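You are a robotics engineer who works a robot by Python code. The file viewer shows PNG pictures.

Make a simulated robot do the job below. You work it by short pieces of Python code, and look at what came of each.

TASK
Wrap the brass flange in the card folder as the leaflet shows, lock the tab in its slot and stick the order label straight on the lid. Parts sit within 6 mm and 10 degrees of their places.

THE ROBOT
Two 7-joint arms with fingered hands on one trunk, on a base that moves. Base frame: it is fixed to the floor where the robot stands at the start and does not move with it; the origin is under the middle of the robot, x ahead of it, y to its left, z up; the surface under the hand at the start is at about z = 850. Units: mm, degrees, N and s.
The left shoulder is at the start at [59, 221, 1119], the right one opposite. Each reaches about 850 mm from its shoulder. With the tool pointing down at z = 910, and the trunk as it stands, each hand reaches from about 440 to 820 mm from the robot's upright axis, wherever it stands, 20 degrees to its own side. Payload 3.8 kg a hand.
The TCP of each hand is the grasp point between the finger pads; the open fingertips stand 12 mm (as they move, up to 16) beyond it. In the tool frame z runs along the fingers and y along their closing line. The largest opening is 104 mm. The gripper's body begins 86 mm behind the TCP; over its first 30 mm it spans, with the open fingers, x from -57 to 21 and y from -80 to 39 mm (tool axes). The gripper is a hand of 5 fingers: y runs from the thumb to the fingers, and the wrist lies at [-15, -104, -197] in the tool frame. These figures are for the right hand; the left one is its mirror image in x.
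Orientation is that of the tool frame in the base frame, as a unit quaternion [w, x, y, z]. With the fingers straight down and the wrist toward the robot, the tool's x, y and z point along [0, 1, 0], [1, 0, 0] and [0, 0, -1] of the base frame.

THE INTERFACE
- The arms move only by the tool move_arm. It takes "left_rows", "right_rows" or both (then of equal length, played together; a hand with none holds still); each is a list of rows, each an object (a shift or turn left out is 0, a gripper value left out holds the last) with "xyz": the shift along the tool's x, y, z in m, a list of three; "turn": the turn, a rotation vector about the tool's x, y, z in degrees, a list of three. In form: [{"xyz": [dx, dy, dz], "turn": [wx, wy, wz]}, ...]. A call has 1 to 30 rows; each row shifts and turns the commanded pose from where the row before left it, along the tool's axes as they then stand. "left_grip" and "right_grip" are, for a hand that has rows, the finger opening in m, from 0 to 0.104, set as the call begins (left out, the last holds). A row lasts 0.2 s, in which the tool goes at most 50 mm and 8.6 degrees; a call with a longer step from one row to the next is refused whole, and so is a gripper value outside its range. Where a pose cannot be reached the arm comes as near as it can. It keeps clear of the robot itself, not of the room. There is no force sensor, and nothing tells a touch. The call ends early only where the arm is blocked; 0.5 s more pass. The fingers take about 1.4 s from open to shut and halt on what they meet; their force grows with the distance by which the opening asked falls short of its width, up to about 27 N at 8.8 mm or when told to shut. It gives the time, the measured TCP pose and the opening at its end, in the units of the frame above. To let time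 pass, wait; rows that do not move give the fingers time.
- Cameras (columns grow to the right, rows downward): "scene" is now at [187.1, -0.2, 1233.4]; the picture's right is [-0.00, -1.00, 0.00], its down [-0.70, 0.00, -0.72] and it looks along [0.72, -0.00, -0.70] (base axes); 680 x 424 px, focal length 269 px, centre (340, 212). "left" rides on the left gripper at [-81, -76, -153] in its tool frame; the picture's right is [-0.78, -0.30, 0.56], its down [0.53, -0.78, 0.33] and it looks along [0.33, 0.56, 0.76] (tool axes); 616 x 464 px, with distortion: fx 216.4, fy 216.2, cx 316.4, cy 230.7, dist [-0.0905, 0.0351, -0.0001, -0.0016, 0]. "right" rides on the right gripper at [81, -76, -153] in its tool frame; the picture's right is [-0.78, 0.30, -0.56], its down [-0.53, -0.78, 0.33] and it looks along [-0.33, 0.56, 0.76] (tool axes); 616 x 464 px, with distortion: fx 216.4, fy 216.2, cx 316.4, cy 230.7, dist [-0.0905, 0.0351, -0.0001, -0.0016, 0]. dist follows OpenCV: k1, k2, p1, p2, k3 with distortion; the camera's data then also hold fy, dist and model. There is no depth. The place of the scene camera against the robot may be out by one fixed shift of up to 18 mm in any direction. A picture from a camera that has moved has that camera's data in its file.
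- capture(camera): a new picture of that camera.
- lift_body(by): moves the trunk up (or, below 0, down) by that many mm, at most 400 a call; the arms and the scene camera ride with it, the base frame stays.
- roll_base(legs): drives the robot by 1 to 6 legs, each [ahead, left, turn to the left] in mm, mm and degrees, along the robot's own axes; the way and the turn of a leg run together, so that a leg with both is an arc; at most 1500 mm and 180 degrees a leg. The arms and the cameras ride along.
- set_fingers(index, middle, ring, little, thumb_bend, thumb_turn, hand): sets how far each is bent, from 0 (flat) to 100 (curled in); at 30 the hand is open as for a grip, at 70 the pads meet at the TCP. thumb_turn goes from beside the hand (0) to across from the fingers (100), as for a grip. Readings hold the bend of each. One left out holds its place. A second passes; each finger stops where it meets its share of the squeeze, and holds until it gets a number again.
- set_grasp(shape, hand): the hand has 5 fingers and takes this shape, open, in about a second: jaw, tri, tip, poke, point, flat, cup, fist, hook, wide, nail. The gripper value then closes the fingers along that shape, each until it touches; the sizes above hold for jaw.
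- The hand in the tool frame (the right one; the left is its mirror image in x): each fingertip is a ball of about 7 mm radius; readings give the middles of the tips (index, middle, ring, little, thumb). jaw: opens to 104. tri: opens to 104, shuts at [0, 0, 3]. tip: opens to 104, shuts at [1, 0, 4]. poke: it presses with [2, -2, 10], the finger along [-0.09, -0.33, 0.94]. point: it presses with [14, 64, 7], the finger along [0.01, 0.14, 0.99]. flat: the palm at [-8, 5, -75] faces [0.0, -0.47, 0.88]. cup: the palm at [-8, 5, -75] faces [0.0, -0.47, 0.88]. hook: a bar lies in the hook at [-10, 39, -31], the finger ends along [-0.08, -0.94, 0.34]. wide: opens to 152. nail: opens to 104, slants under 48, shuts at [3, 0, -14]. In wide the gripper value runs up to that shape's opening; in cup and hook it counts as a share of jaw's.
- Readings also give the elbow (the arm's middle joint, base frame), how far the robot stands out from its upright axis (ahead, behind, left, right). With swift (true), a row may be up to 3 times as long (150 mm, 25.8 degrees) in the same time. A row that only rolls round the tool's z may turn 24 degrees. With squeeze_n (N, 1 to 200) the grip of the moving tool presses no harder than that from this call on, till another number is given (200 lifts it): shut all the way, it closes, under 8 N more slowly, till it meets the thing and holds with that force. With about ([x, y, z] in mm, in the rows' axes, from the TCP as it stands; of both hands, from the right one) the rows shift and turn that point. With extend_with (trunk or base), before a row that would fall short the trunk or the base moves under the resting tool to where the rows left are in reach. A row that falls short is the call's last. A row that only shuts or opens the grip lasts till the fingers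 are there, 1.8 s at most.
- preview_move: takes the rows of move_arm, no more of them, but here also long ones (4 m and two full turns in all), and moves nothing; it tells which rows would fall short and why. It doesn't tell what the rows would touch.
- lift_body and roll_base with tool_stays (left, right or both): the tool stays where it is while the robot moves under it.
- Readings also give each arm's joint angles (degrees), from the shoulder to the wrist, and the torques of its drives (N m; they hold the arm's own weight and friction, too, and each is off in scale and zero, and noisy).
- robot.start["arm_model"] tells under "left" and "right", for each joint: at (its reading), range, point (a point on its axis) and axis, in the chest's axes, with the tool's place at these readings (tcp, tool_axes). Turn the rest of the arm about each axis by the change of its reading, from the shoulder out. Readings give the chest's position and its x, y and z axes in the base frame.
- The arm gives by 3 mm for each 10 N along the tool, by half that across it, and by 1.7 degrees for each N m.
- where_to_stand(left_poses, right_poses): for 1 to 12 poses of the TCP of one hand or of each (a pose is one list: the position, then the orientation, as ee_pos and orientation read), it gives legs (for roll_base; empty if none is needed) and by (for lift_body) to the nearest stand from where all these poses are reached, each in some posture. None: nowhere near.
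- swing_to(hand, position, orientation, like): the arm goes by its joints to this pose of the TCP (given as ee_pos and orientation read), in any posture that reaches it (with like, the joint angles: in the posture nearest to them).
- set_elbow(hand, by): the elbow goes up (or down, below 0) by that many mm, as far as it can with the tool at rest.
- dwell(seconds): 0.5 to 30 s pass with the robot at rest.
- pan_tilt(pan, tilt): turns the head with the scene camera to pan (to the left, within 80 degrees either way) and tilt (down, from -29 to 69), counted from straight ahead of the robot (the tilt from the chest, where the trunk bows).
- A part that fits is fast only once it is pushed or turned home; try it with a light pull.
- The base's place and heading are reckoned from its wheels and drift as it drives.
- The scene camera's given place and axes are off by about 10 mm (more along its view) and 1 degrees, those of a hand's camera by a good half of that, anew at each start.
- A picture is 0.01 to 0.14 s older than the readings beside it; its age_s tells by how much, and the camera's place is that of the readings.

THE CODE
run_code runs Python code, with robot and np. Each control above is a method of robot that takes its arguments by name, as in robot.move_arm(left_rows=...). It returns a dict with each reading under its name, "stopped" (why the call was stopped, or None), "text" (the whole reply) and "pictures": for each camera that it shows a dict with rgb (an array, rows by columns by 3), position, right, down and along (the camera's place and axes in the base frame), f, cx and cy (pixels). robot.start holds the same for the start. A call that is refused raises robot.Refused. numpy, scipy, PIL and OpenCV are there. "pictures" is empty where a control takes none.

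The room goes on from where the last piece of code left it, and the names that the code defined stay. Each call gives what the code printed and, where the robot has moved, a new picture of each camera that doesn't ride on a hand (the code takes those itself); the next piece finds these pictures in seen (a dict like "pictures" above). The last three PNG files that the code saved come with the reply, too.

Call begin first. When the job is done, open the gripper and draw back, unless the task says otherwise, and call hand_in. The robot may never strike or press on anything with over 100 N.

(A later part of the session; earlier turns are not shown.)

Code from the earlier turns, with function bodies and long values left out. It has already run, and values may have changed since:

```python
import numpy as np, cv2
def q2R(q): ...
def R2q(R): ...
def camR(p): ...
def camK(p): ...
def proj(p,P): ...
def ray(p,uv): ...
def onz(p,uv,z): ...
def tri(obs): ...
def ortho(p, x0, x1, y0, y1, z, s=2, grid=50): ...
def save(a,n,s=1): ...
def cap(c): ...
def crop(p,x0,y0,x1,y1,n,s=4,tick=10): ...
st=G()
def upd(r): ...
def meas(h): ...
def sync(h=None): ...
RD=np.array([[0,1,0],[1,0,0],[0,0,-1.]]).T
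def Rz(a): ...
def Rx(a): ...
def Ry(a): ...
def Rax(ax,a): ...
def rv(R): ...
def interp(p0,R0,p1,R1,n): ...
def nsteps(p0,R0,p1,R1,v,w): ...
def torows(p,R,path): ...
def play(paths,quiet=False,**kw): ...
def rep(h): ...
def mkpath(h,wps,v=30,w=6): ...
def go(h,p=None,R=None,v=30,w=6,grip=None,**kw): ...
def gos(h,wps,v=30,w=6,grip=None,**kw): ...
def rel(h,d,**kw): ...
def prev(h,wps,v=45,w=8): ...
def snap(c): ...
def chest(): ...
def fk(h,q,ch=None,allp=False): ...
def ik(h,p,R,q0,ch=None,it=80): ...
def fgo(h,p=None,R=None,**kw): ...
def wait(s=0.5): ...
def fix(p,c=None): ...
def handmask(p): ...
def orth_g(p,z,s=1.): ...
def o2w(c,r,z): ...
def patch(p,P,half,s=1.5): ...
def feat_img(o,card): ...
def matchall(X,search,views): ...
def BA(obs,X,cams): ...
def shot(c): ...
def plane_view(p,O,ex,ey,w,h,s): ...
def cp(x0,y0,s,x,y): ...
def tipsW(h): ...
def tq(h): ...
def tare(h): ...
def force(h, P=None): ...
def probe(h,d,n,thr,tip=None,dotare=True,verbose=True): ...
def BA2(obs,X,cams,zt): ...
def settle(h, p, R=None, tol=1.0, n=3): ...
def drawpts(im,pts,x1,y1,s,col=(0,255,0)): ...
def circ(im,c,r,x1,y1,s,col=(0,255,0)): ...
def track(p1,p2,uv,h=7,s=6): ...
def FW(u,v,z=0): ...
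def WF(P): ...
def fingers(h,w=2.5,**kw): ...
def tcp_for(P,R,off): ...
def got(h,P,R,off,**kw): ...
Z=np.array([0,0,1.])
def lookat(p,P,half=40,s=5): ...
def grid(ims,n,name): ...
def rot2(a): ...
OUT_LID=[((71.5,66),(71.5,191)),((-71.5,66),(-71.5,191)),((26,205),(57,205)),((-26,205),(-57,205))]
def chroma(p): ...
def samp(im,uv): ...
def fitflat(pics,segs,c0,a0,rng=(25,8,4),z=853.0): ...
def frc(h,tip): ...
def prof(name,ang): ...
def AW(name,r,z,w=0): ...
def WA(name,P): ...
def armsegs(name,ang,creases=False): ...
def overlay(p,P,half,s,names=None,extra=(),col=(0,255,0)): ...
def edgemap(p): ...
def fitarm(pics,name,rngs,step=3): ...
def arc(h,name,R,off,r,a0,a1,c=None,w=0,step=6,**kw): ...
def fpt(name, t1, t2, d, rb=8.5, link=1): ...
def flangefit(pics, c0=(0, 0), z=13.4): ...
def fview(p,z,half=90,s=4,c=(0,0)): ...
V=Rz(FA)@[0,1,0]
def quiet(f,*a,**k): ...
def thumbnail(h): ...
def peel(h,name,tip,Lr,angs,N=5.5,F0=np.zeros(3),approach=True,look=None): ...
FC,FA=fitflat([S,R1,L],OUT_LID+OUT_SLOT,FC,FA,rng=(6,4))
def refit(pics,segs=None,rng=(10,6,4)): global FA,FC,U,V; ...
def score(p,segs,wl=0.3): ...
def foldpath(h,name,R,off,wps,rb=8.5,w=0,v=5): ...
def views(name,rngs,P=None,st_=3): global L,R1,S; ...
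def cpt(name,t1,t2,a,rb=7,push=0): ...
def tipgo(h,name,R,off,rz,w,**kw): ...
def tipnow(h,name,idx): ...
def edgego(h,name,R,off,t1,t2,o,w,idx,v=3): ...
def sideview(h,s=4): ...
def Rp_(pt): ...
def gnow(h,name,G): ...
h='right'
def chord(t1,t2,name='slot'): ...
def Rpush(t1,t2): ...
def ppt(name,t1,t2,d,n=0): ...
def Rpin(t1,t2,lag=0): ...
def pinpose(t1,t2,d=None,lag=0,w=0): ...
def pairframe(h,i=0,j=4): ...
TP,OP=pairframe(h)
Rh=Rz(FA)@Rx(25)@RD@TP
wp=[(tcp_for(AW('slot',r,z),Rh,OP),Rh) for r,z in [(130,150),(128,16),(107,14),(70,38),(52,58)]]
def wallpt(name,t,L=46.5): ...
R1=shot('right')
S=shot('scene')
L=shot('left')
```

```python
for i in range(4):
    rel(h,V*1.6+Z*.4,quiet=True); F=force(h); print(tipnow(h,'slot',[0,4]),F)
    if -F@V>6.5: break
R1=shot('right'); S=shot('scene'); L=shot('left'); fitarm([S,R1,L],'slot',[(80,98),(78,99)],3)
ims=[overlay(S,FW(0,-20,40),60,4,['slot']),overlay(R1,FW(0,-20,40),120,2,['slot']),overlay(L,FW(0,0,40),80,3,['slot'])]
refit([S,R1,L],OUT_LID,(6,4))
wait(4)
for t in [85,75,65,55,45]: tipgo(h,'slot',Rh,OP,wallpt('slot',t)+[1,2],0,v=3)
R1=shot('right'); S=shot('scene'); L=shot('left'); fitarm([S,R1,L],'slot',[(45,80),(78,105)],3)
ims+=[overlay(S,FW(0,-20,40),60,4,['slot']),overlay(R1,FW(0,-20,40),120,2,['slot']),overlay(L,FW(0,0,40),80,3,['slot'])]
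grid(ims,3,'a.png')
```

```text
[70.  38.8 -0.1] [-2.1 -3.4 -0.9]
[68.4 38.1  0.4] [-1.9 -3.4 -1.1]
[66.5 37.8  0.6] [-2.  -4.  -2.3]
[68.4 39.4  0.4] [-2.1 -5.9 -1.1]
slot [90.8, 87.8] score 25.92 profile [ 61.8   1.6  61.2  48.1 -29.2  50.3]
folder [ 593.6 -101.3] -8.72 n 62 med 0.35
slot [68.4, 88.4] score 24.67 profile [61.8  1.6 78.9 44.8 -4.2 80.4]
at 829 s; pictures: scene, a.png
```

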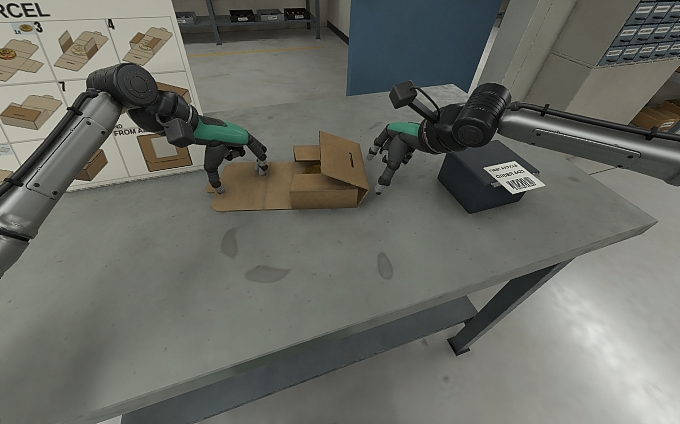

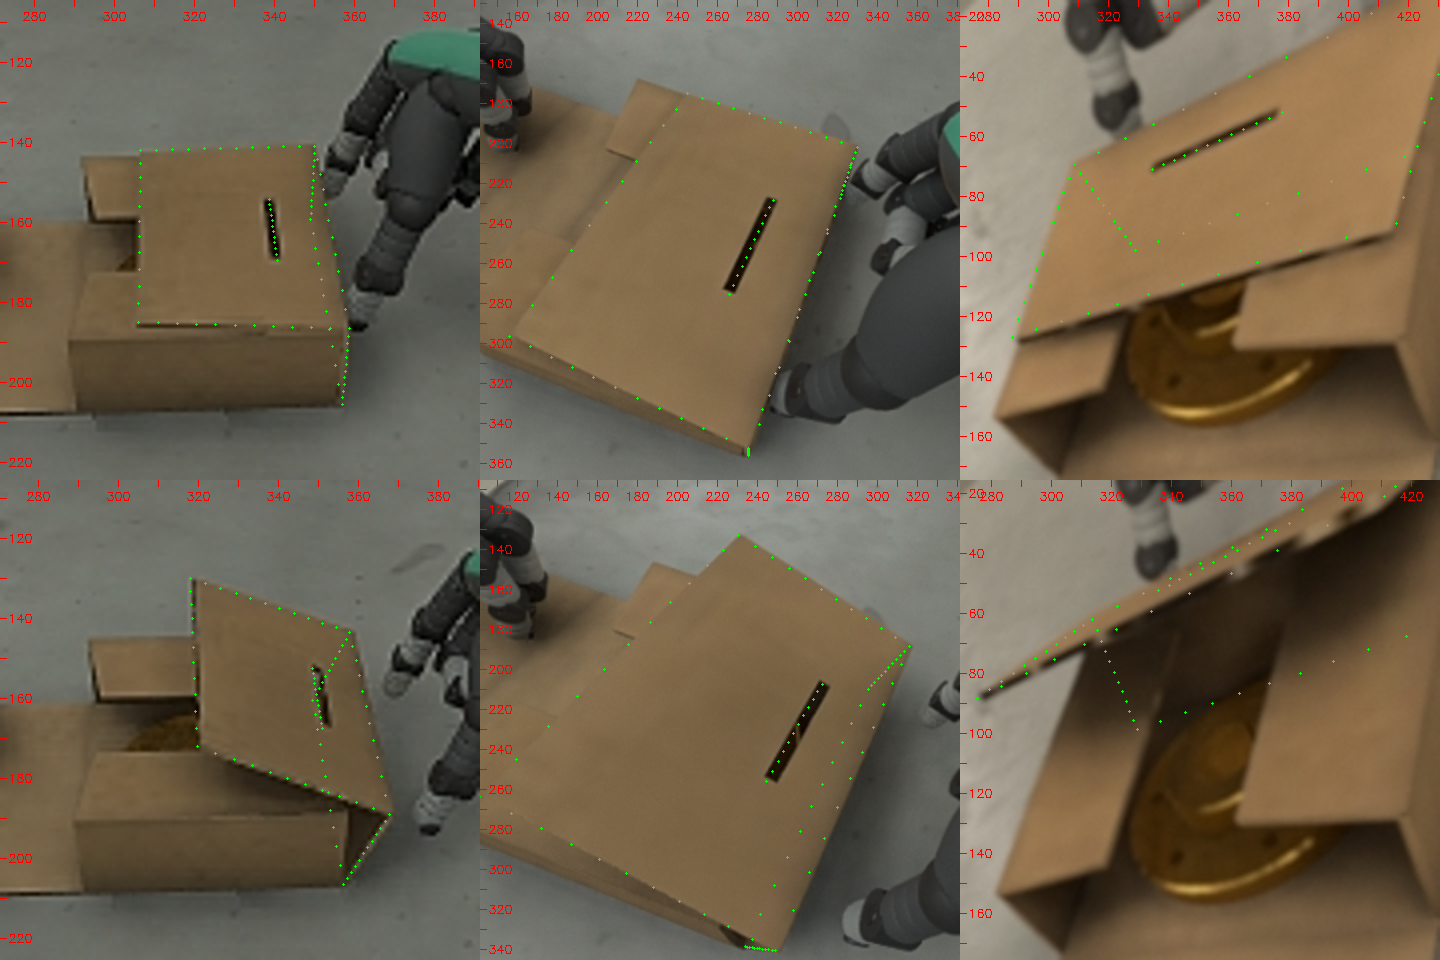

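```python
tipgo(h,'slot',Rh,OP,(100,68),0,v=8)
tipgo(h,'slot',Rh,OP,fpt('slot',68,88,10,16),0,v=6); tare(h)
for t1,rb in [(68,9),(70,7),(74,6),(79,5.5),(84,5),(89,4.5),(93,4),(96,3.5)]:
    tipgo(h,'slot',Rh,OP,fpt('slot',t1,min(88,180-t1),10,rb),0,v=3); F=force(h)
    print(t1,fpt('slot',t1,min(88,180-t1),10,rb),[WA('slot',t) for t in tipsW(h)[[0,4]]],F)
    if F[2]>16: break
R1=shot('right'); S=shot('scene'); L=shot('left'); fitarm([S,R1,L],'slot',[(70,96),(78,105)],3)
ims=[overlay(S,FW(0,-20,40),60,4,['slot']),overlay(R1,FW(0,-20,40),120,2,['slot']),overlay(L,FW(0,0,40),80,3,['slot'])]
grid(ims,3,'a.png')
```

```text
68 [73.7 57. ] [array([74. , 56.2, 50.4]), array([ 73.7,  54.8, -51.3])] [ 0.1 -0.6  1.2]
70 [71.1 55.5] [array([72. , 55.9, 50.9]), array([ 74.1,  54.6, -50.9])] [-0.4 -1.4  2.7]
74 [67.  55.1] [array([67.8, 56.1, 50.6]), array([ 68.5,  56.5, -52.4])] [-3.1 -3.2  7.2]
79 [62.2 54.9] [array([62.8, 56.8, 50.4]), array([ 62.4,  57.3, -49.6])] [-0.5 -2.   7. ]
84 [57.5 54.2] [array([56.7, 58.9, 50.3]), array([ 58.3,  59.3, -49.7])] [-1.1 -1.7  7.4]
89 [52.9 53.1] [array([53.6, 56.9, 51.1]), array([ 56.3,  57.1, -49.8])] [-0.7 -2.9 10.1]
93 [49.4 52. ] [array([50.6, 58.3, 51.2]), array([ 54.9,  58. , -50.9])] [-2.1 -5.  11.4]
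96 [46.9 51.3] [array([47.2, 57.1, 49.9]), array([ 48.2,  57.2, -52.7])] [-3.5 -4.7  9.8]
slot [90.6, 88.4] score 22.94 profile [ 61.8   1.6  61.3  48.1 -29.1  49.7]
at 838 s; pictures: scene, a.png
```

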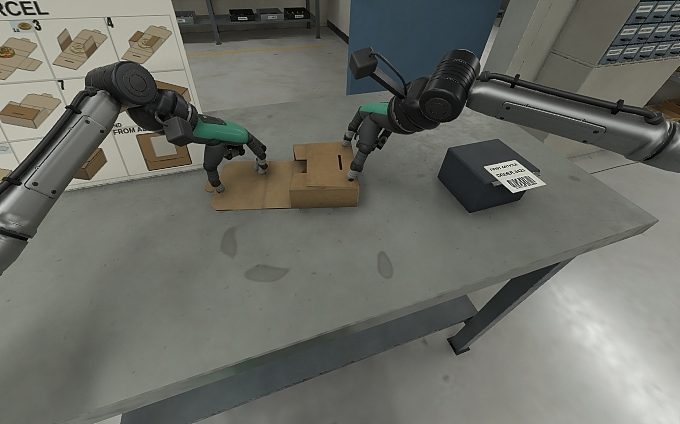

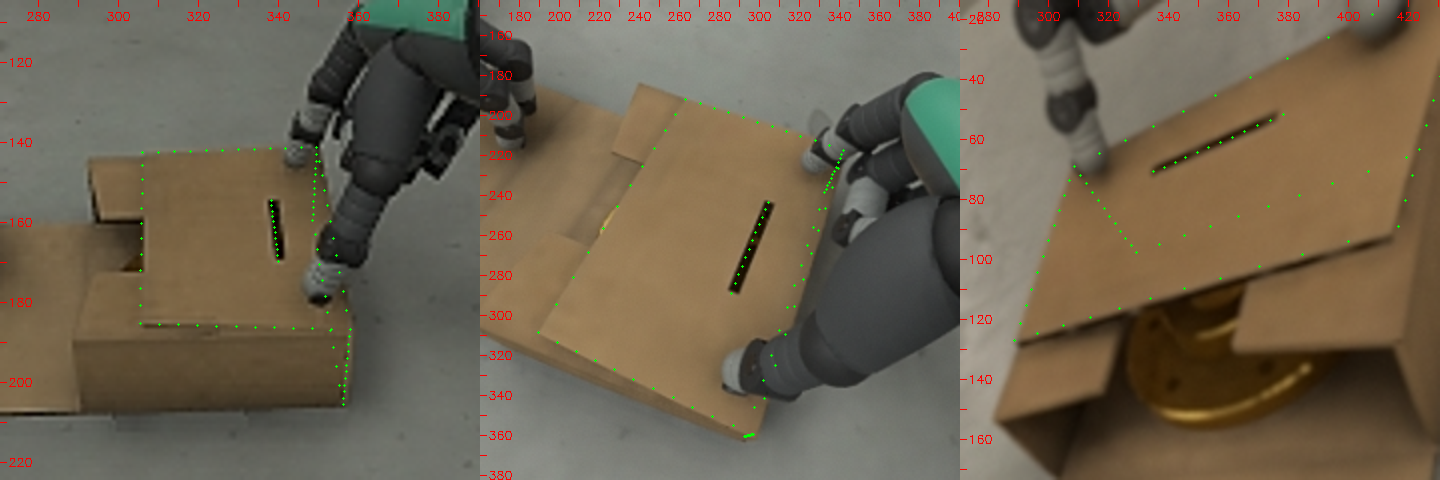

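```python
pc,Rc=st.cmd[h]; tipc=pc+Rc@OP; print(WA('slot',tipc))
Rh2=Rz(FA)@Rx(43)@RD@TP
tgt=AW('slot',50,50.5,0)
print(prev(h,[(tcp_for(tgt,Rh2,OP),Rh2)])[:200])
for k in (1,2,3):
    Rk=Rz(FA)@Rx(25+6*k)@RD@TP
    got(h,tipc+(tgt-tipc)*k/3,Rk,OP,v=4,w=2,quiet=True); print([WA('slot',t) for t in tipsW(h)[[0,4]]],force(h),st.r['right_fingertips'][0],st.r['right_fingertips'][4])
rep(h)
rel('left',[0,0,14],v=3,quiet=True); rel('left',[0,0,60],v=15)
R1=shot('right'); S=shot('scene'); L=shot('left'); refit([S,R1,L],OUT_LID,(6,4)); fitarm([S,R1,L],'slot',[(70,96),(78,105)],3)
ims=[overlay(S,FW(0,-20,40),60,4,['slot']),overlay(R1,FW(0,-20,40),120,2,['slot']),overlay(L,FW(0,150,0),120,2,['lid'])]
grid(ims,3,'a.png')
```

```text
[46.9 51.3  0. ]
every row is in reach
right fingertips at the last pose, as now bent (base frame): [[636.0, -158.0, 900.0], [576.0, -190.0, 930.0], [570.0, -207.0, 925.0], [567.0, -219.0, 923.0], [535.0, -142.0, 900.
[array([48.9, 56.7, 49.2]), array([ 48.9,  56.6, -53.3])] [-5.8 -4.8 11. ] [-0.2, 49.8, 4.1] [0.7, -52.7, 3.3]
[array([50.2, 56.1, 49.1]), array([ 48.9,  56.7, -51.7])] [-4.7 -4.6 11.7] [-0.2, 49.8, 4.1] [2.0, -51.0, 4.0]
[array([50.1, 56.5, 49. ]), array([ 50.2,  57.1, -51.5])] [-4.4 -3.3 11.1] [-0.2, 49.8, 4.1] [0.9, -50.7, 3.1]
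right at [ 584.7 -153.4  909.5] err [-1.7 -0.3  6.4] rot [0.6 0.4 0.4] gap 86.9 j [ 73  65 -72 107  67 -33  71]
left at [622.8  55.6 929.7] err [ 0.5 -0.   1.4] rot [-0.  -0.3  0.1] gap 70.3 j [ 68  17 -36  75  61 -83 -25]
folder [ 592.3 -101.3] -9.01 n 82 med 0.38
slot [89.4, 90.2] score 23.39 profile [ 61.8   1.6  62.3  48.1 -28.1  48.7]
at 845 s; pictures: scene, a.png
```

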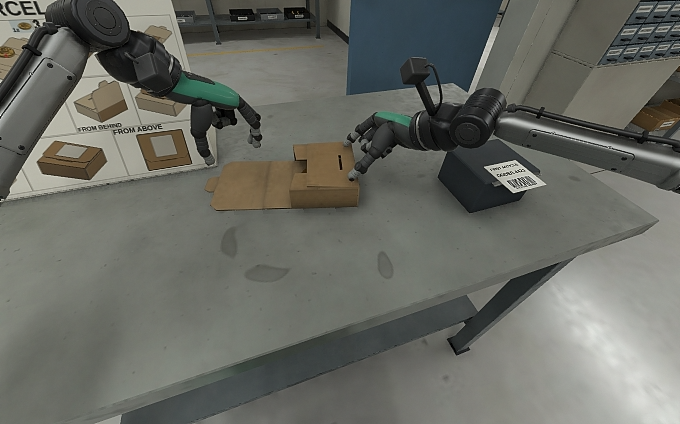

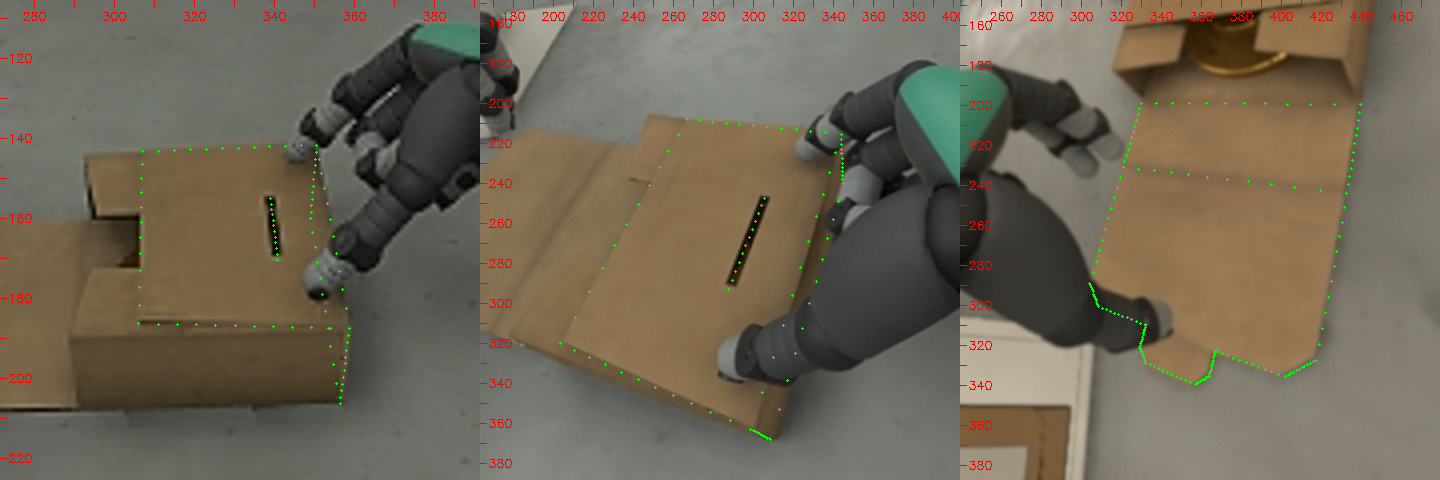

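```python
h='left'
upd(robot.set_grasp(shape='nail',hand=h)); go(h,grip=28,quiet=True); wait(2)
print(st.r['left_bend'],st.r['left_fingertips'])
THL=np.array(st.r['left_fingertips'][4]); IXL=np.array(st.r['left_fingertips'][0])
Rt=Rz(FA-87)@Ry(-2.5)@RD
p=tcp_for(AW('lid',238,8,2),Rt,THL)
print(p,'wrist',p+Rt@[15,-104,-197],'cam',p+Rt@[-81,-76,-153])
print(prev(h,[(p+Z*60,Rt),(p,Rt),(p-V*45+Z*10,Rt)])[:300])
gos(h,[(p+Z*60,Rt),(p+Z*14,Rt)],v=15)
print([WA('lid',t) for t in tipsW(h)])
S=shot('scene'); L=shot('left'); R1=shot('right')
grid([overlay(S,FW(0,200,30),60,4,['lid']),overlay(L,FW(0,200,0),80,3,['lid']),overlay(R1,FW(0,200,20),60,4,['lid'])],3,'a.png')
```

```text
[71.0, 93.0, 95.0, 96.0, 50.0, 100.0] [[-1.7, 21.4, -14.8], [9.4, -4.0, -47.2], [25.2, -6.7, -55.2], [36.6, -8.1, -60.8], [-2.7, -21.7, -14.7]]
[628.  111.6 844.6] wrist [ 654.7  221.9 1036.8] cam [556.1 202.2 994.1]
every row is in reach
left fingertips at the last pose, as now bent (base frame): [[617.0, 47.0, 870.0], [631.0, 73.0, 902.0], [647.0, 74.0, 910.0], [658.0, 74.0, 916.0], [622.0, 90.0, 869.0]]
left at [627.6 112.7 859.3] err [-0.4  1.1  0.7] rot [-0.  -0.   0.2] gap 27.8 j [ 75  13 -34  40  76 -93 -81]
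[array([196.1,  24.7,  -0.8]), array([223.5,  56. , -10.4]), array([227.4,  63.9, -26. ]), array([229.7,  69.4, -37.3]), array([239. ,  22.7,   2.6])]
at 852 s; pictures: scene, a.png
```

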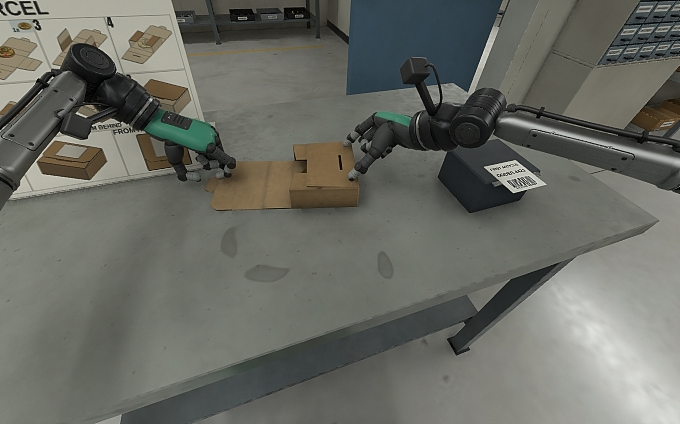

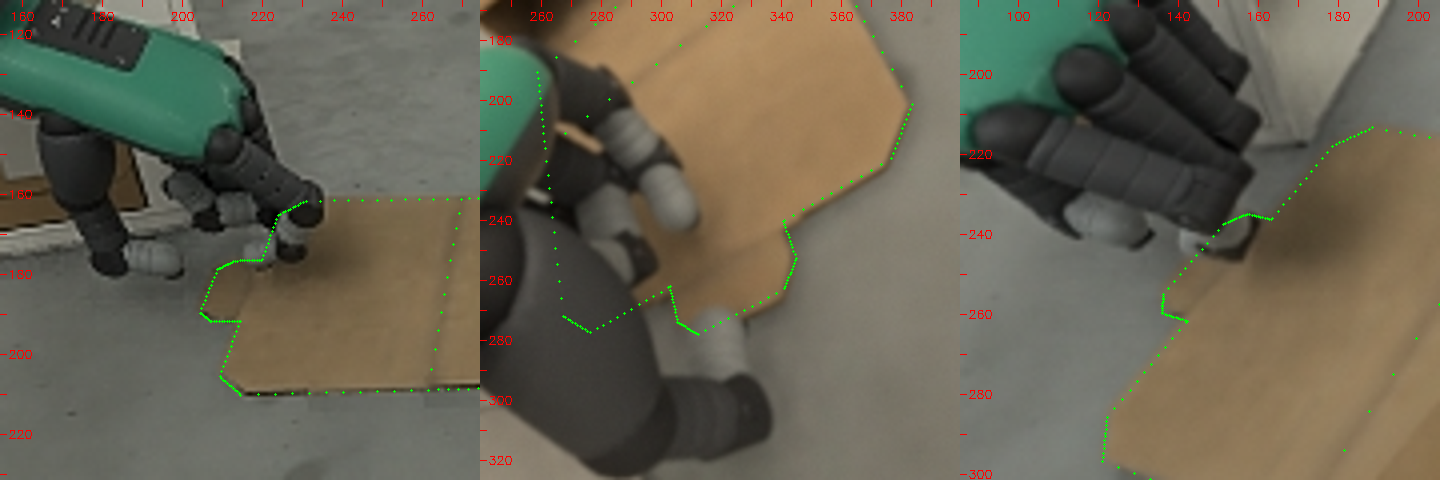

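```python
go(h,p+Z*5,v=5,quiet=True); tare(h)
for i in range(9):
    rel(h,[0,0,-1.4],quiet=True); T=tipsW(h); F=force(h,T[[0,4]].mean(0)); print(WA('lid',T[0]),WA('lid',T[4]),F)
    if F[2]>7: break
ims=[]
for i in range(8):
    rel(h,-V*2.5,quiet=True); T=tipsW(h); F=force(h,T[[0,4]].mean(0)); print(WA('lid',T[0]),WA('lid',T[4]),F)
    ims.append(lookat(shot('left'),FW(0,212,5),45,4))
    if F@V>12: break
grid(ims,4,'a.png')
```

```text
[195.5  13.5  -1.4] [238.4  11.5   1.9] [-0.1 -0.6 -1. ]
[195.2  12.7  -1. ] [238.2  10.7   2.4] [-0.1  0.1 -0.3]
[195.5  13.6  -1.4] [238.4  11.6   1.9] [-0.1 -0.5 -0.8]
[194.8  10.   -0.1] [237.7   8.    3.2] [ 0.3 -0.1 -0.1]
[194.5   9.9  -0. ] [237.4   7.8   3.4] [-0.3  0.3  3.5]
[194.7   9.9   0. ] [237.6   7.5   3.4] [ 0.2 -0.5  4.5]
[194.9   9.7   0.1] [237.8   7.5   3.4] [ 0.2 -0.2  6.3]
[194.6  11.1  -1. ] [237.5   8.7   2.4] [ 0.3 -0.2  9.8]
[194.1  10.4  -0.7] [235.2   8.8   2.6] [1.6 2.3 8.9]
[192.5   9.1   0.3] [234.7   8.3   3. ] [0.9 3.2 8.6]
[191.3  10.6   0.8] [233.3   9.4   3.1] [0.  4.9 9.6]
[188.9   9.9  -1.8] [234.3   9.    2. ] [ 1.5  7.1 11. ]
[190.1   9.1  -0.3] [233.6   8.1   3.8] [ 0.5 10.5 11.5]
[187.5   9.8  -2.3] [232.2   9.3   0.7] [ 0.6 14.7 12.2]
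at 862 s; pictures: scene, a.png
```

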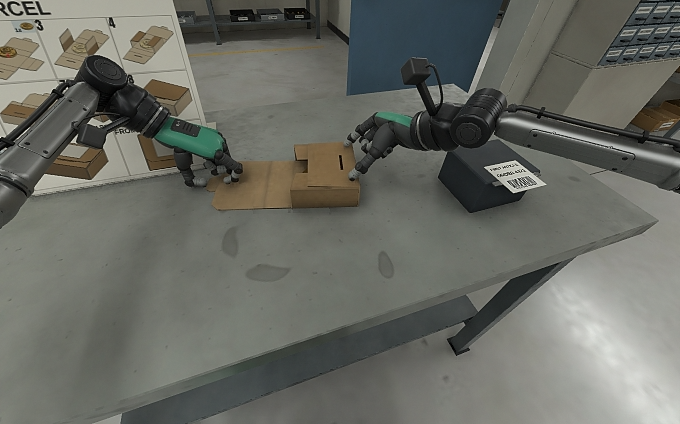

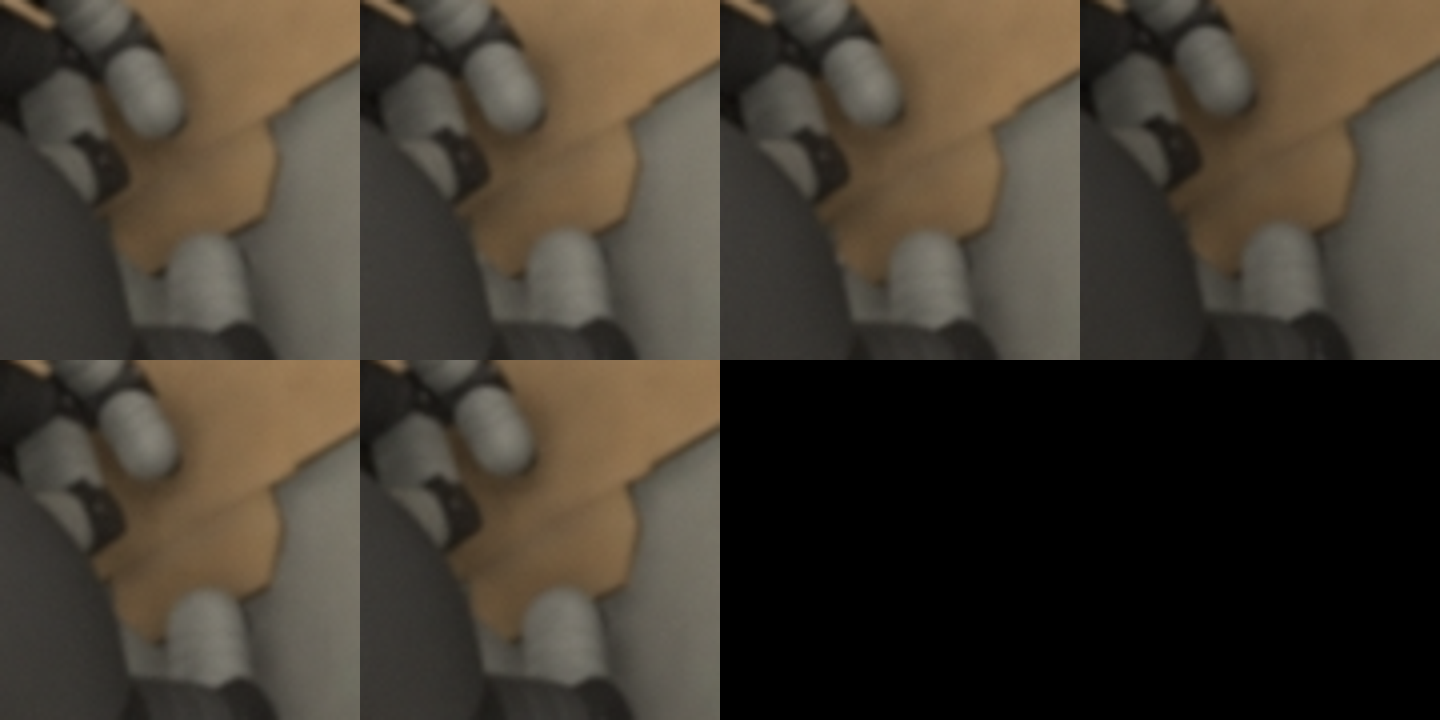

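```python
rel(h,V*1.5,quiet=True)
pc,Rc=st.cmd[h]; ix0=pc+Rc@IXL; print(WA('lid',ix0))
def Rtab(pt): return Rz(FA-87)@Ry(pt)@RD
ims=[]
for pt in [1,4,7,10]:
    got(h,ix0,Rtab(pt),IXL,w=1.5,quiet=True); T=tipsW(h); F=force(h,T[[0,4]].mean(0)); print(pt,WA('lid',T[0]),WA('lid',T[4]),F)
    ims.append(lookat(shot('left'),FW(0,212,5),45,4))
grid(ims,4,'a.png'); save(lookat(shot('scene'),FW(0,212,5),40,8),'b.png')
```

```text
[181.6   3.8  -1.3]
1 [186.4   9.5  -0.9] [231.7   9.8   2. ] [ 0.2 10.5 11.4]
4 [186.5   9.7  -1.3] [231.5  12.3   1.8] [ 0.8  9.6 12.8]
7 [185.5   9.7  -1.4] [230.   14.5   1.2] [ 2.5  8.4 11.8]
10 [185.    9.8  -2.1] [229.3  16.8   0.7] [ 1.6  7.5 13.2]
at 866 s; pictures: scene, a.png, b.png
```

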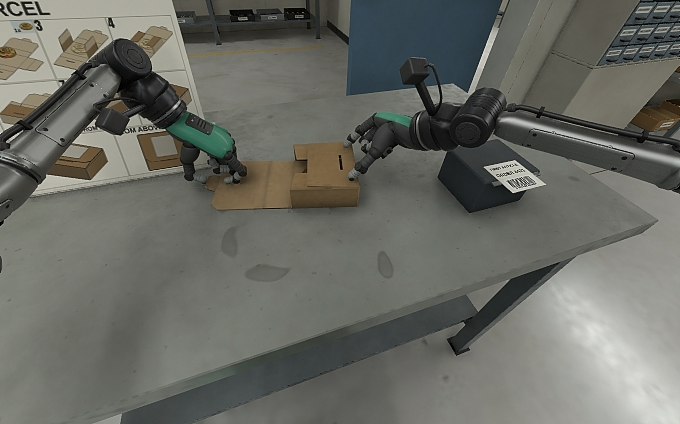

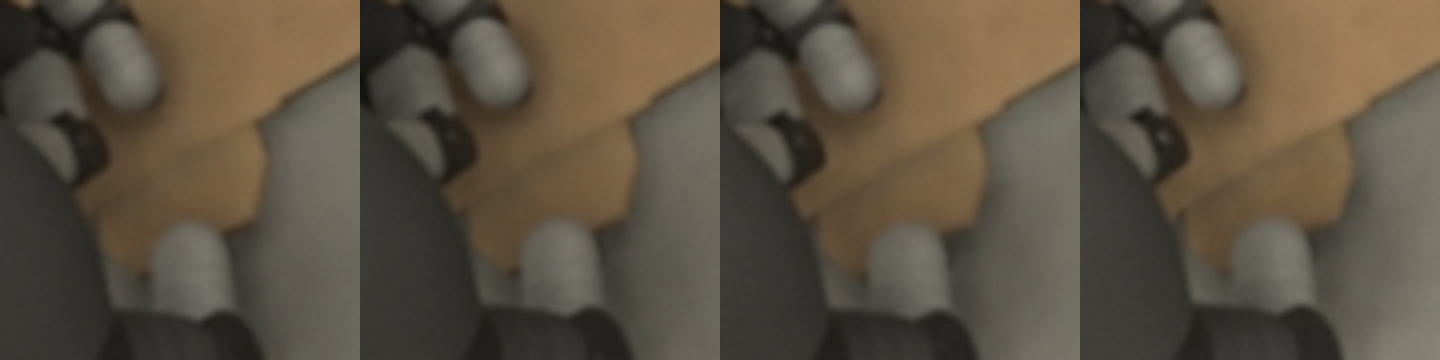

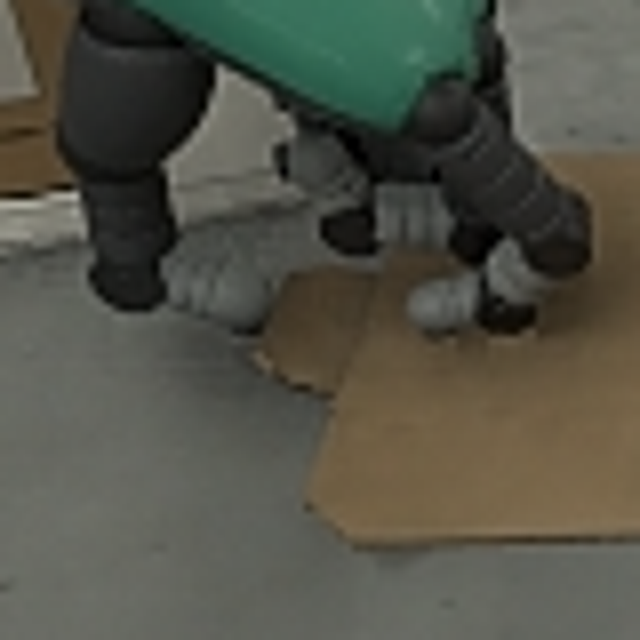

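```python
ims=[]
for dv,pt in [(2.5,12),(5,13),(8,13),(11,13),(14,13),(17,12),(20,12),(23,12)]:
    got(h,ix0-V*dv+Z*1,Rtab(pt),IXL,w=1.5,v=3,quiet=True); T=tipsW(h); F=force(h,T[[0,4]].mean(0)); print(dv,pt,WA('lid',T[0]),WA('lid',T[4]),F)
    ims.append(lookat(shot('scene'),FW(0,207,8),24,7))
    if F@V>14: break
grid(ims,4,'a.png'); save(lookat(shot('left'),FW(0,205,5),50,6),'b.png')
```

```text
2.5 12 [186.4  10.5  -1.8] [228.8  18.9   1.5] [ 2.   9.4 11.4]
5 13 [184.3   9.3  -1.2] [225.9  19.8   1.1] [ 2.9 12.9 12.8]
8 13 [180.9   9.8  -1.9] [224.6  20.5  -0.8] [ 2.7 12.7 12.6]
11 13 [177.9   8.4  -1.7] [220.9  20.1  -0.6] [ 3.6 11.6 12.3]
14 13 [173.9  10.2  -1.3] [220.   20.5   0.4] [ 3.2 13.8 12.3]
at 870 s; pictures: scene, a.png, b.png
```

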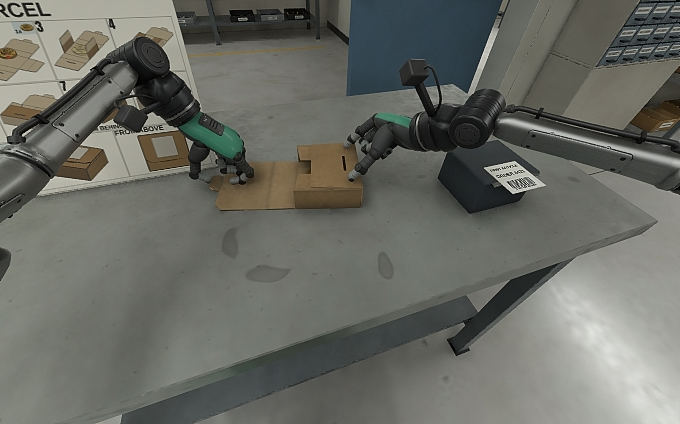

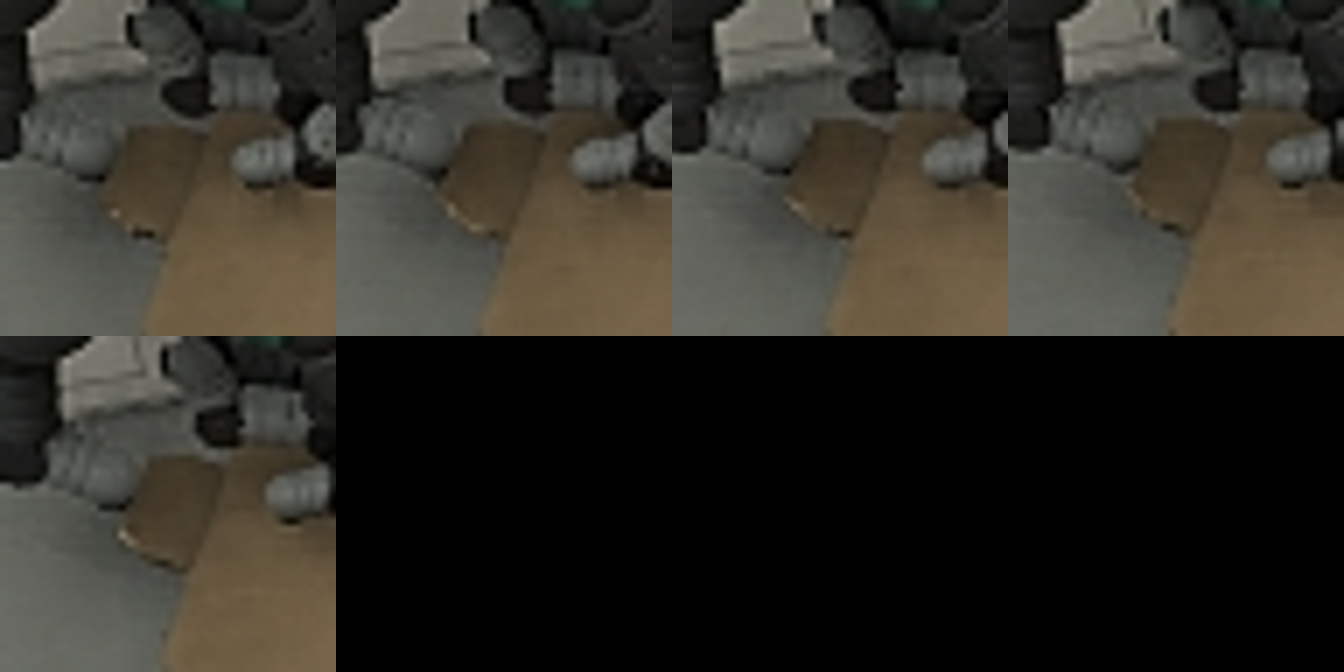

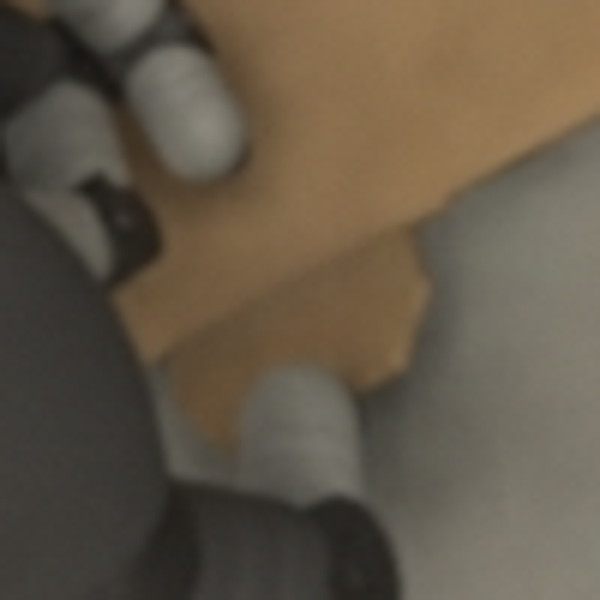

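```python
ims=[]
for dv,pt in [(13,15.5),(13,18),(13.5,20),(15,21.5)]:
    got(h,ix0-V*dv+Z*(1+(pt-13)*.4),Rtab(pt),IXL,w=1.5,v=3,quiet=True); T=tipsW(h); F=force(h,T[[0,4]].mean(0)); print(dv,pt,WA('lid',T[0]),WA('lid',T[4]),F)
    ims.append(lookat(shot('scene'),FW(0,203,8),24,7))
grid(ims,4,'a.png'); save(lookat(shot('left'),FW(0,200,5),50,6),'b.png')
```

```text
13 15.5 [177.4  10.9  -1.2] [220.   20.5  -0.7] [1.6 8.9 8. ]
13 18 [176.6  11.7  -2.1] [218.6  23.1  -1.5] [3.4 7.3 6.4]
13.5 20 [176.4  11.6  -0.3] [217.5  24.3   0.9] [1.8 4.9 5.5]
15 21.5 [168.8  13.9  -2.2] [207.7  27.4   0.5] [-0.6 -0.6  3.4]
at 873 s; pictures: scene, a.png, b.png
```

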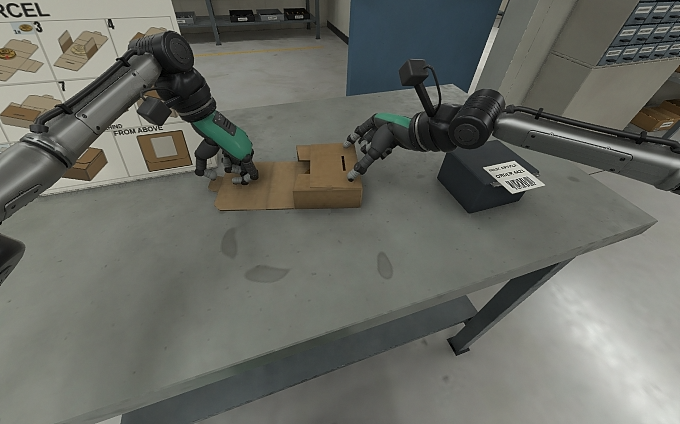

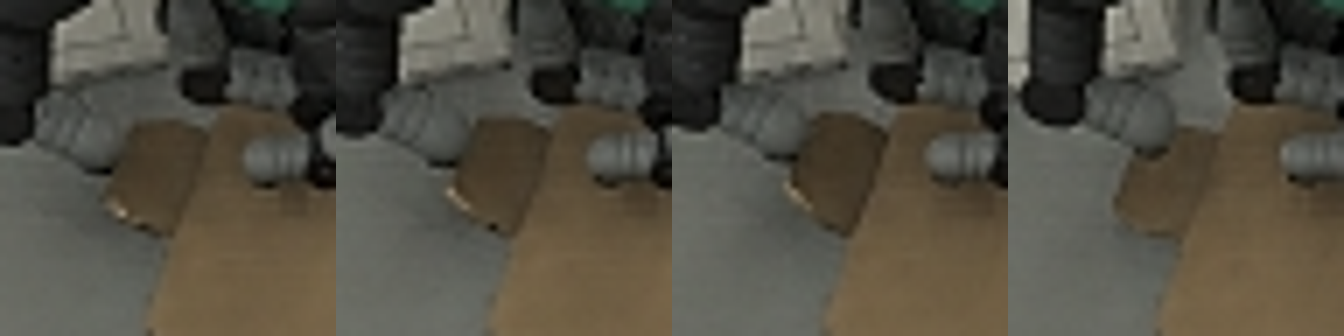

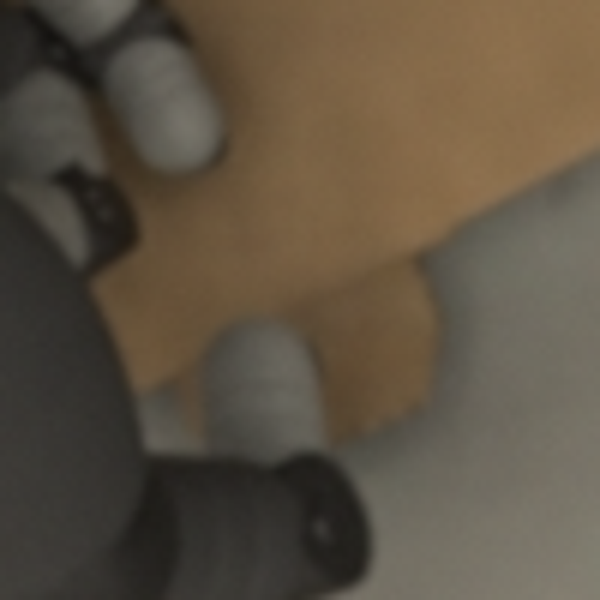

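```python
rel(h,[0,0,12],v=4,quiet=True)
go(h,grip=44,quiet=True); wait(.8)
THL=np.array(st.r['left_fingertips'][4]); IXL=np.array(st.r['left_fingertips'][0]); print(THL,IXL)
got(h,AW('lid',236,40,2),Rtab(-2.5),THL,v=10,w=4,quiet=True)
R1=shot('right'); S=shot('scene'); L=shot('left'); refit([S,R1,L],OUT_LID,(12,6,4)); fitarm([S,R1,L],'slot',[(70,96),(78,105)],3)
fitarm([S,L,R1],'lid',[(0,0),(0,0),(0,50)],3)
print([WA('slot',t) for t in tipsW('right')[[0,4]]],force('right'))
ims=[overlay(S,FW(0,205,10),30,8,['lid']),overlay(L,FW(0,205,0),60,4,['lid']),overlay(R1,FW(0,-20,40),120,2,['slot'])]
grid(ims,3,'a.png')
```

```text
[ -1.4 -30.  -15.2] [ -1.9  29.6 -13.9]
folder [ 590.5 -107.4] -9.57 n 69 med 0.32
slot [89.4, 89.0] score 23.42 profile [ 61.8   1.6  62.3  48.1 -28.1  50.6]
lid [0.0, 0.0, 13.4] score 30.26 profile [ 61.8   1.6 110.8   1.6 204.8   1.6 224.3   6.2]
[array([41.7, 56.6, 52.3]), array([ 43.1,  57.6, -46.6])] [-5.2 -3.2 12. ]
at 877 s; pictures: scene, a.png
```

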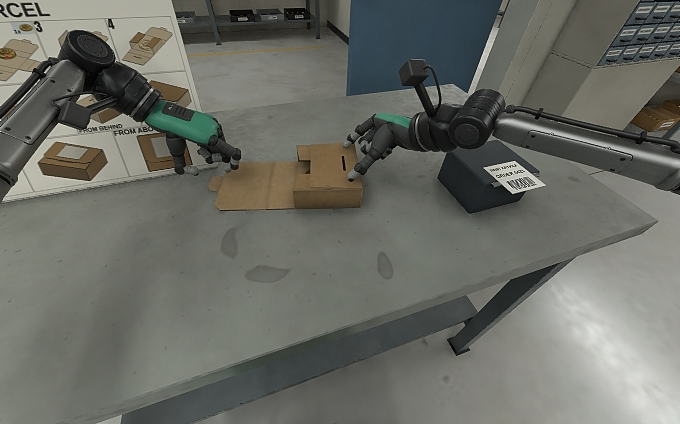

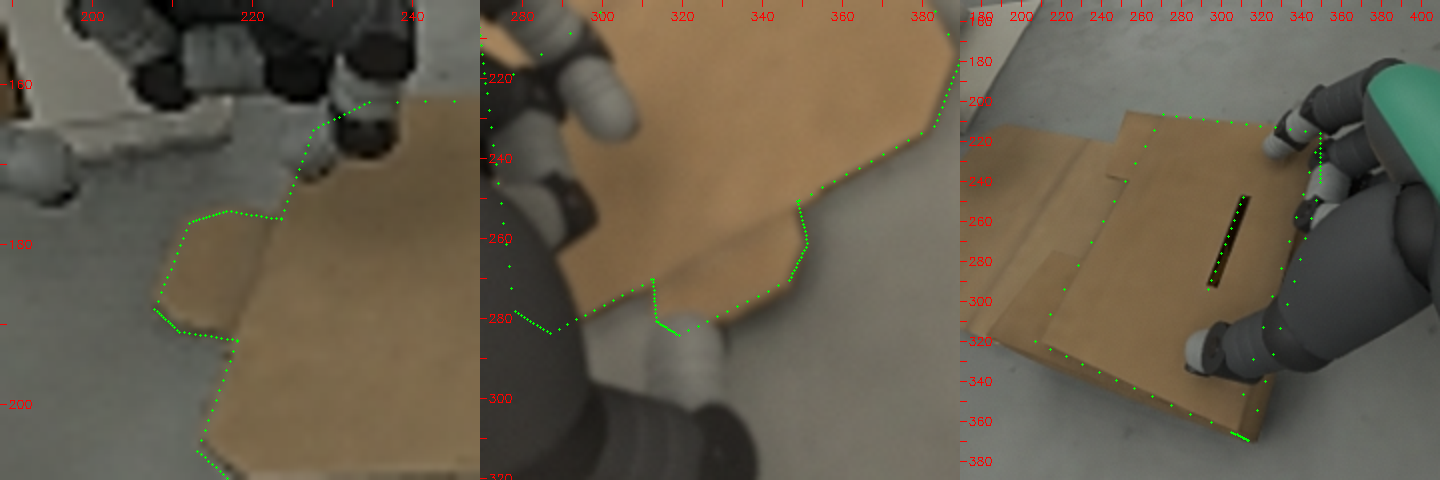

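```python
got(h,AW('lid',238,15,1),Rtab(0),THL,v=6,quiet=True); tare(h)
for i in range(9):
    rel(h,[0,0,-1.5],quiet=True); T=tipsW(h); F=force(h,T[0])
    if F[2]>7.5: break
print(WA('lid',T[0]),WA('lid',T[4]),F)
pc,Rc=st.cmd[h]; ix0=pc+Rc@IXL; print(WA('lid',ix0))
def tabstep(g,pt,dv=0,dz=0):
    off=np.array([IXL[0],IXL[1]-(44-g)/2,IXL[2]])
    got(h,ix0-V*dv+Z*dz,Rtab(pt),off,grip=g,w=1.5,v=2,quiet=True); T=tipsW(h); F=force(h,T[0]); print(g,pt,WA('lid',T[0]),WA('lid',T[4]),F,st.r['left_finger_gap'])
    return lookat(shot('scene'),FW(0,207,8),24,7)
ims=[tabstep(*a) for a in [(40,0),(36,0),(32,1),(32,4),(28,6),(24,7)]]
grid(ims,3,'a.png'); save(lookat(shot('left'),FW(0,205,5),50,6),'b.png')
```

```text
[177.8   9.3  -2. ] [237.4  10.    1.6] [ 2.4 -1.3  8.7]
[178.5   3.2  -1.6]
40 0 [186.2   8.6   1.1] [231.8   8.5   1.7] [1.1 2.  5.4] 36.8
36 0 [184.7   9.2  -0.4] [233.6   9.    1.7] [0.5 2.6 6.9] 35.4
32 1 [188.9   9.1  -0.3] [232.    8.3   0.3] [2.4 7.8 6.8] 30.2
32 4 [186.9   9.   -0.2] [231.6  10.6   1. ] [0.3 4.5 5.9] 32.7
28 6 [192.1  10.3   0.2] [230.1  12.3   1. ] [ 1.9 11.4  6.4] 26.2
24 7 [193.6   9.8  -0.1] [227.7  11.7  -0.9] [ 2.2 14.9  8. ] 24.3
at 888 s; pictures: scene, a.png, b.png
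```

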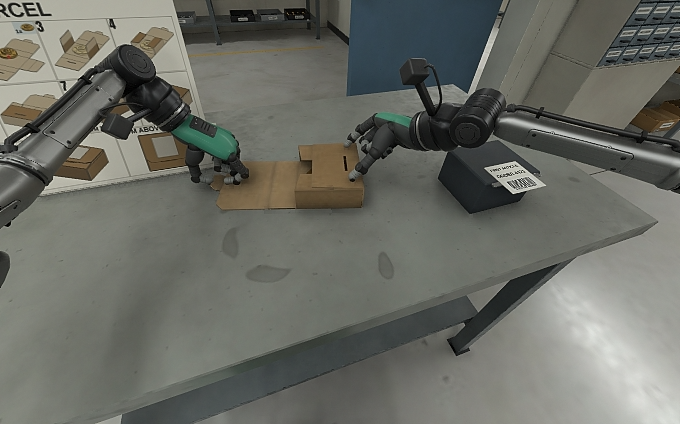

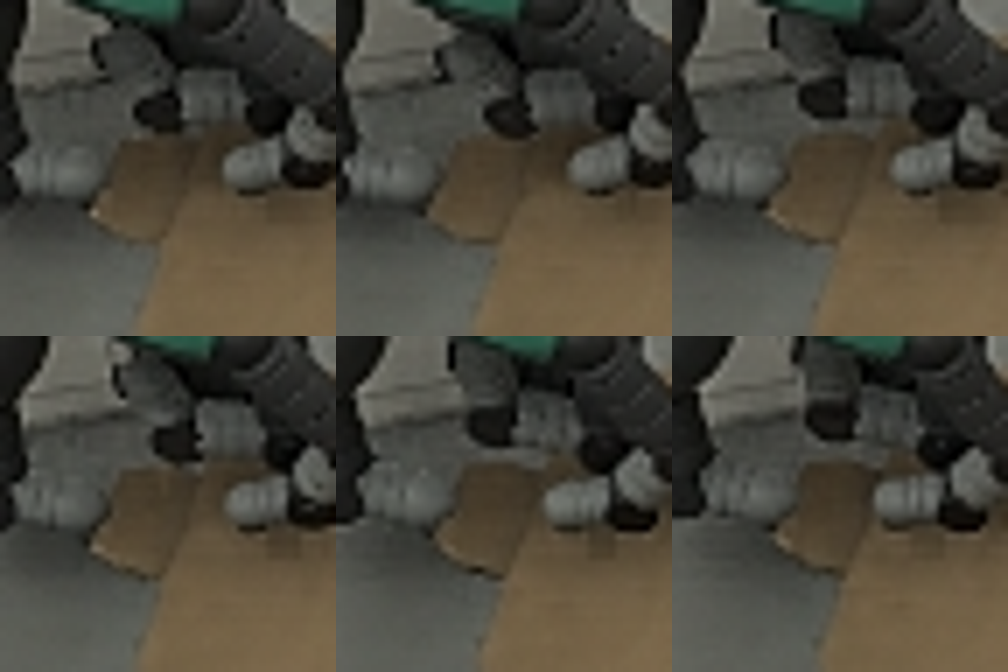

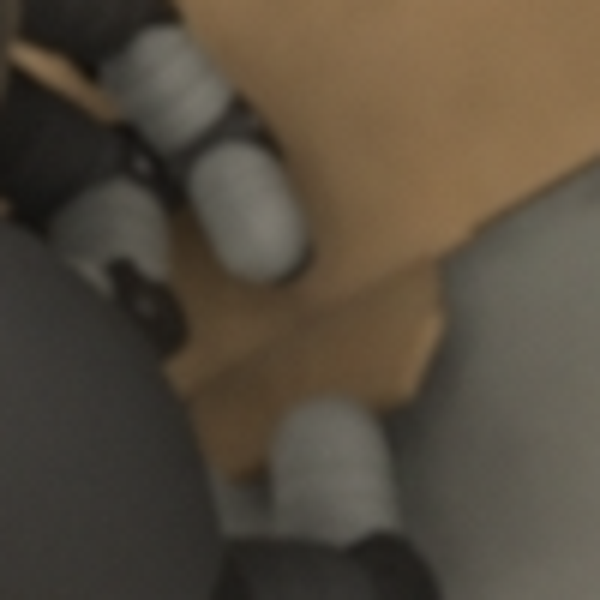

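```python
pc,Rc=st.cmd[h]; IX2=np.array(st.r['left_fingertips'][0]); ix1=pc+Rc@IX2
def tabstep2(pt,dv=0,dz=0):
    got(h,ix1-V*dv+Z*dz,Rtab(pt),IX2,w=1.5,v=2,quiet=True); T=tipsW(h); F=force(h,T[0]); print(pt,dv,WA('lid',T[0]),WA('lid',T[4]),F,st.r['left_finger_gap'])
    return lookat(shot('scene'),FW(0,205,8),24,7)
ims=[tabstep2(*a) for a in [(10,-2,0),(13,-2,0),(16,-1,0.5)]]
grid(ims,3,'a.png'); save(lookat(shot('left'),FW(0,205,5),50,6),'b.png')
```

```text
10 -2 [191.9  11.7  -1.3] [226.1  17.1  -2.1] [2.  9.1 8.8] 23.5
13 -2 [187.4  11.3  -0.7] [225.4  18.5  -0.7] [ 4.5  6.2 11.4] 24.4
16 -1 [186.6  11.1  -1.1] [224.5  21.4  -1.1] [0.3 4.1 9.2] 24.9
at 890 s; pictures: scene, a.png, b.png
```

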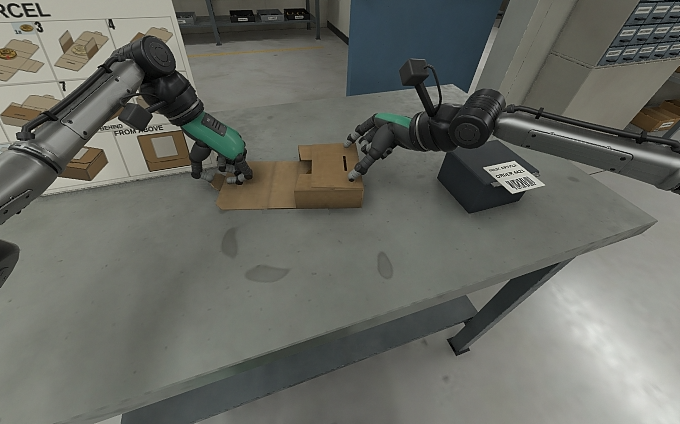

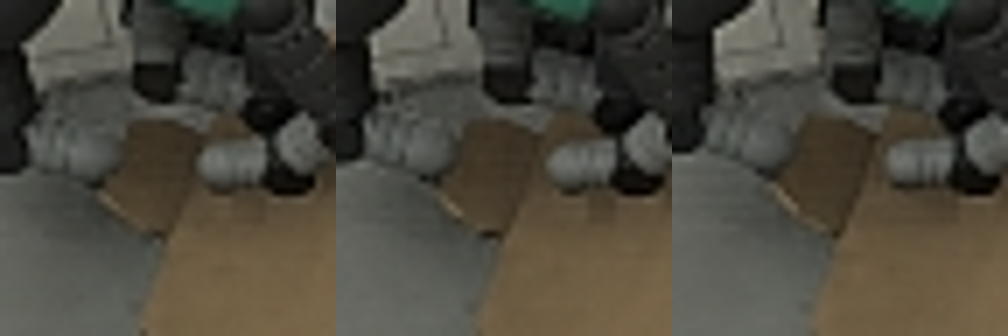

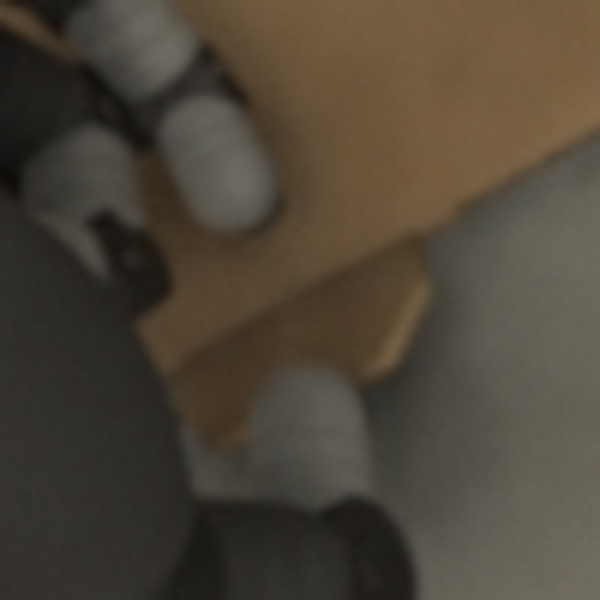

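```python
ims=[tabstep2(*a) for a in [(17,2.5,1.0),(18,6,1.5),(18.5,9.5,2),(18.5,13,2)]]
grid(ims,4,'a.png'); save(lookat(shot('left'),FW(0,200,5),50,6),'b.png')
```

```text
17 2.5 [185.8  12.6  -1.2] [222.1  20.8  -0.1] [ 1.6  7.2 10.1] 24.2
18 6 [184.5  12.5  -1.3] [221.3  22.1   0.2] [ 0.5  8.9 13. ] 24.5
18.5 9.5 [179.4  12.9  -1.6] [218.4  25.1  -0.1] [ 2.6 10.9 13.2] 25.6
18.5 13 [168.5  11.9  -1. ] [204.4  25.1  -0.2] [-0.1  1.  10.9] 25.2
at 894 s; pictures: scene, a.png, b.png
```

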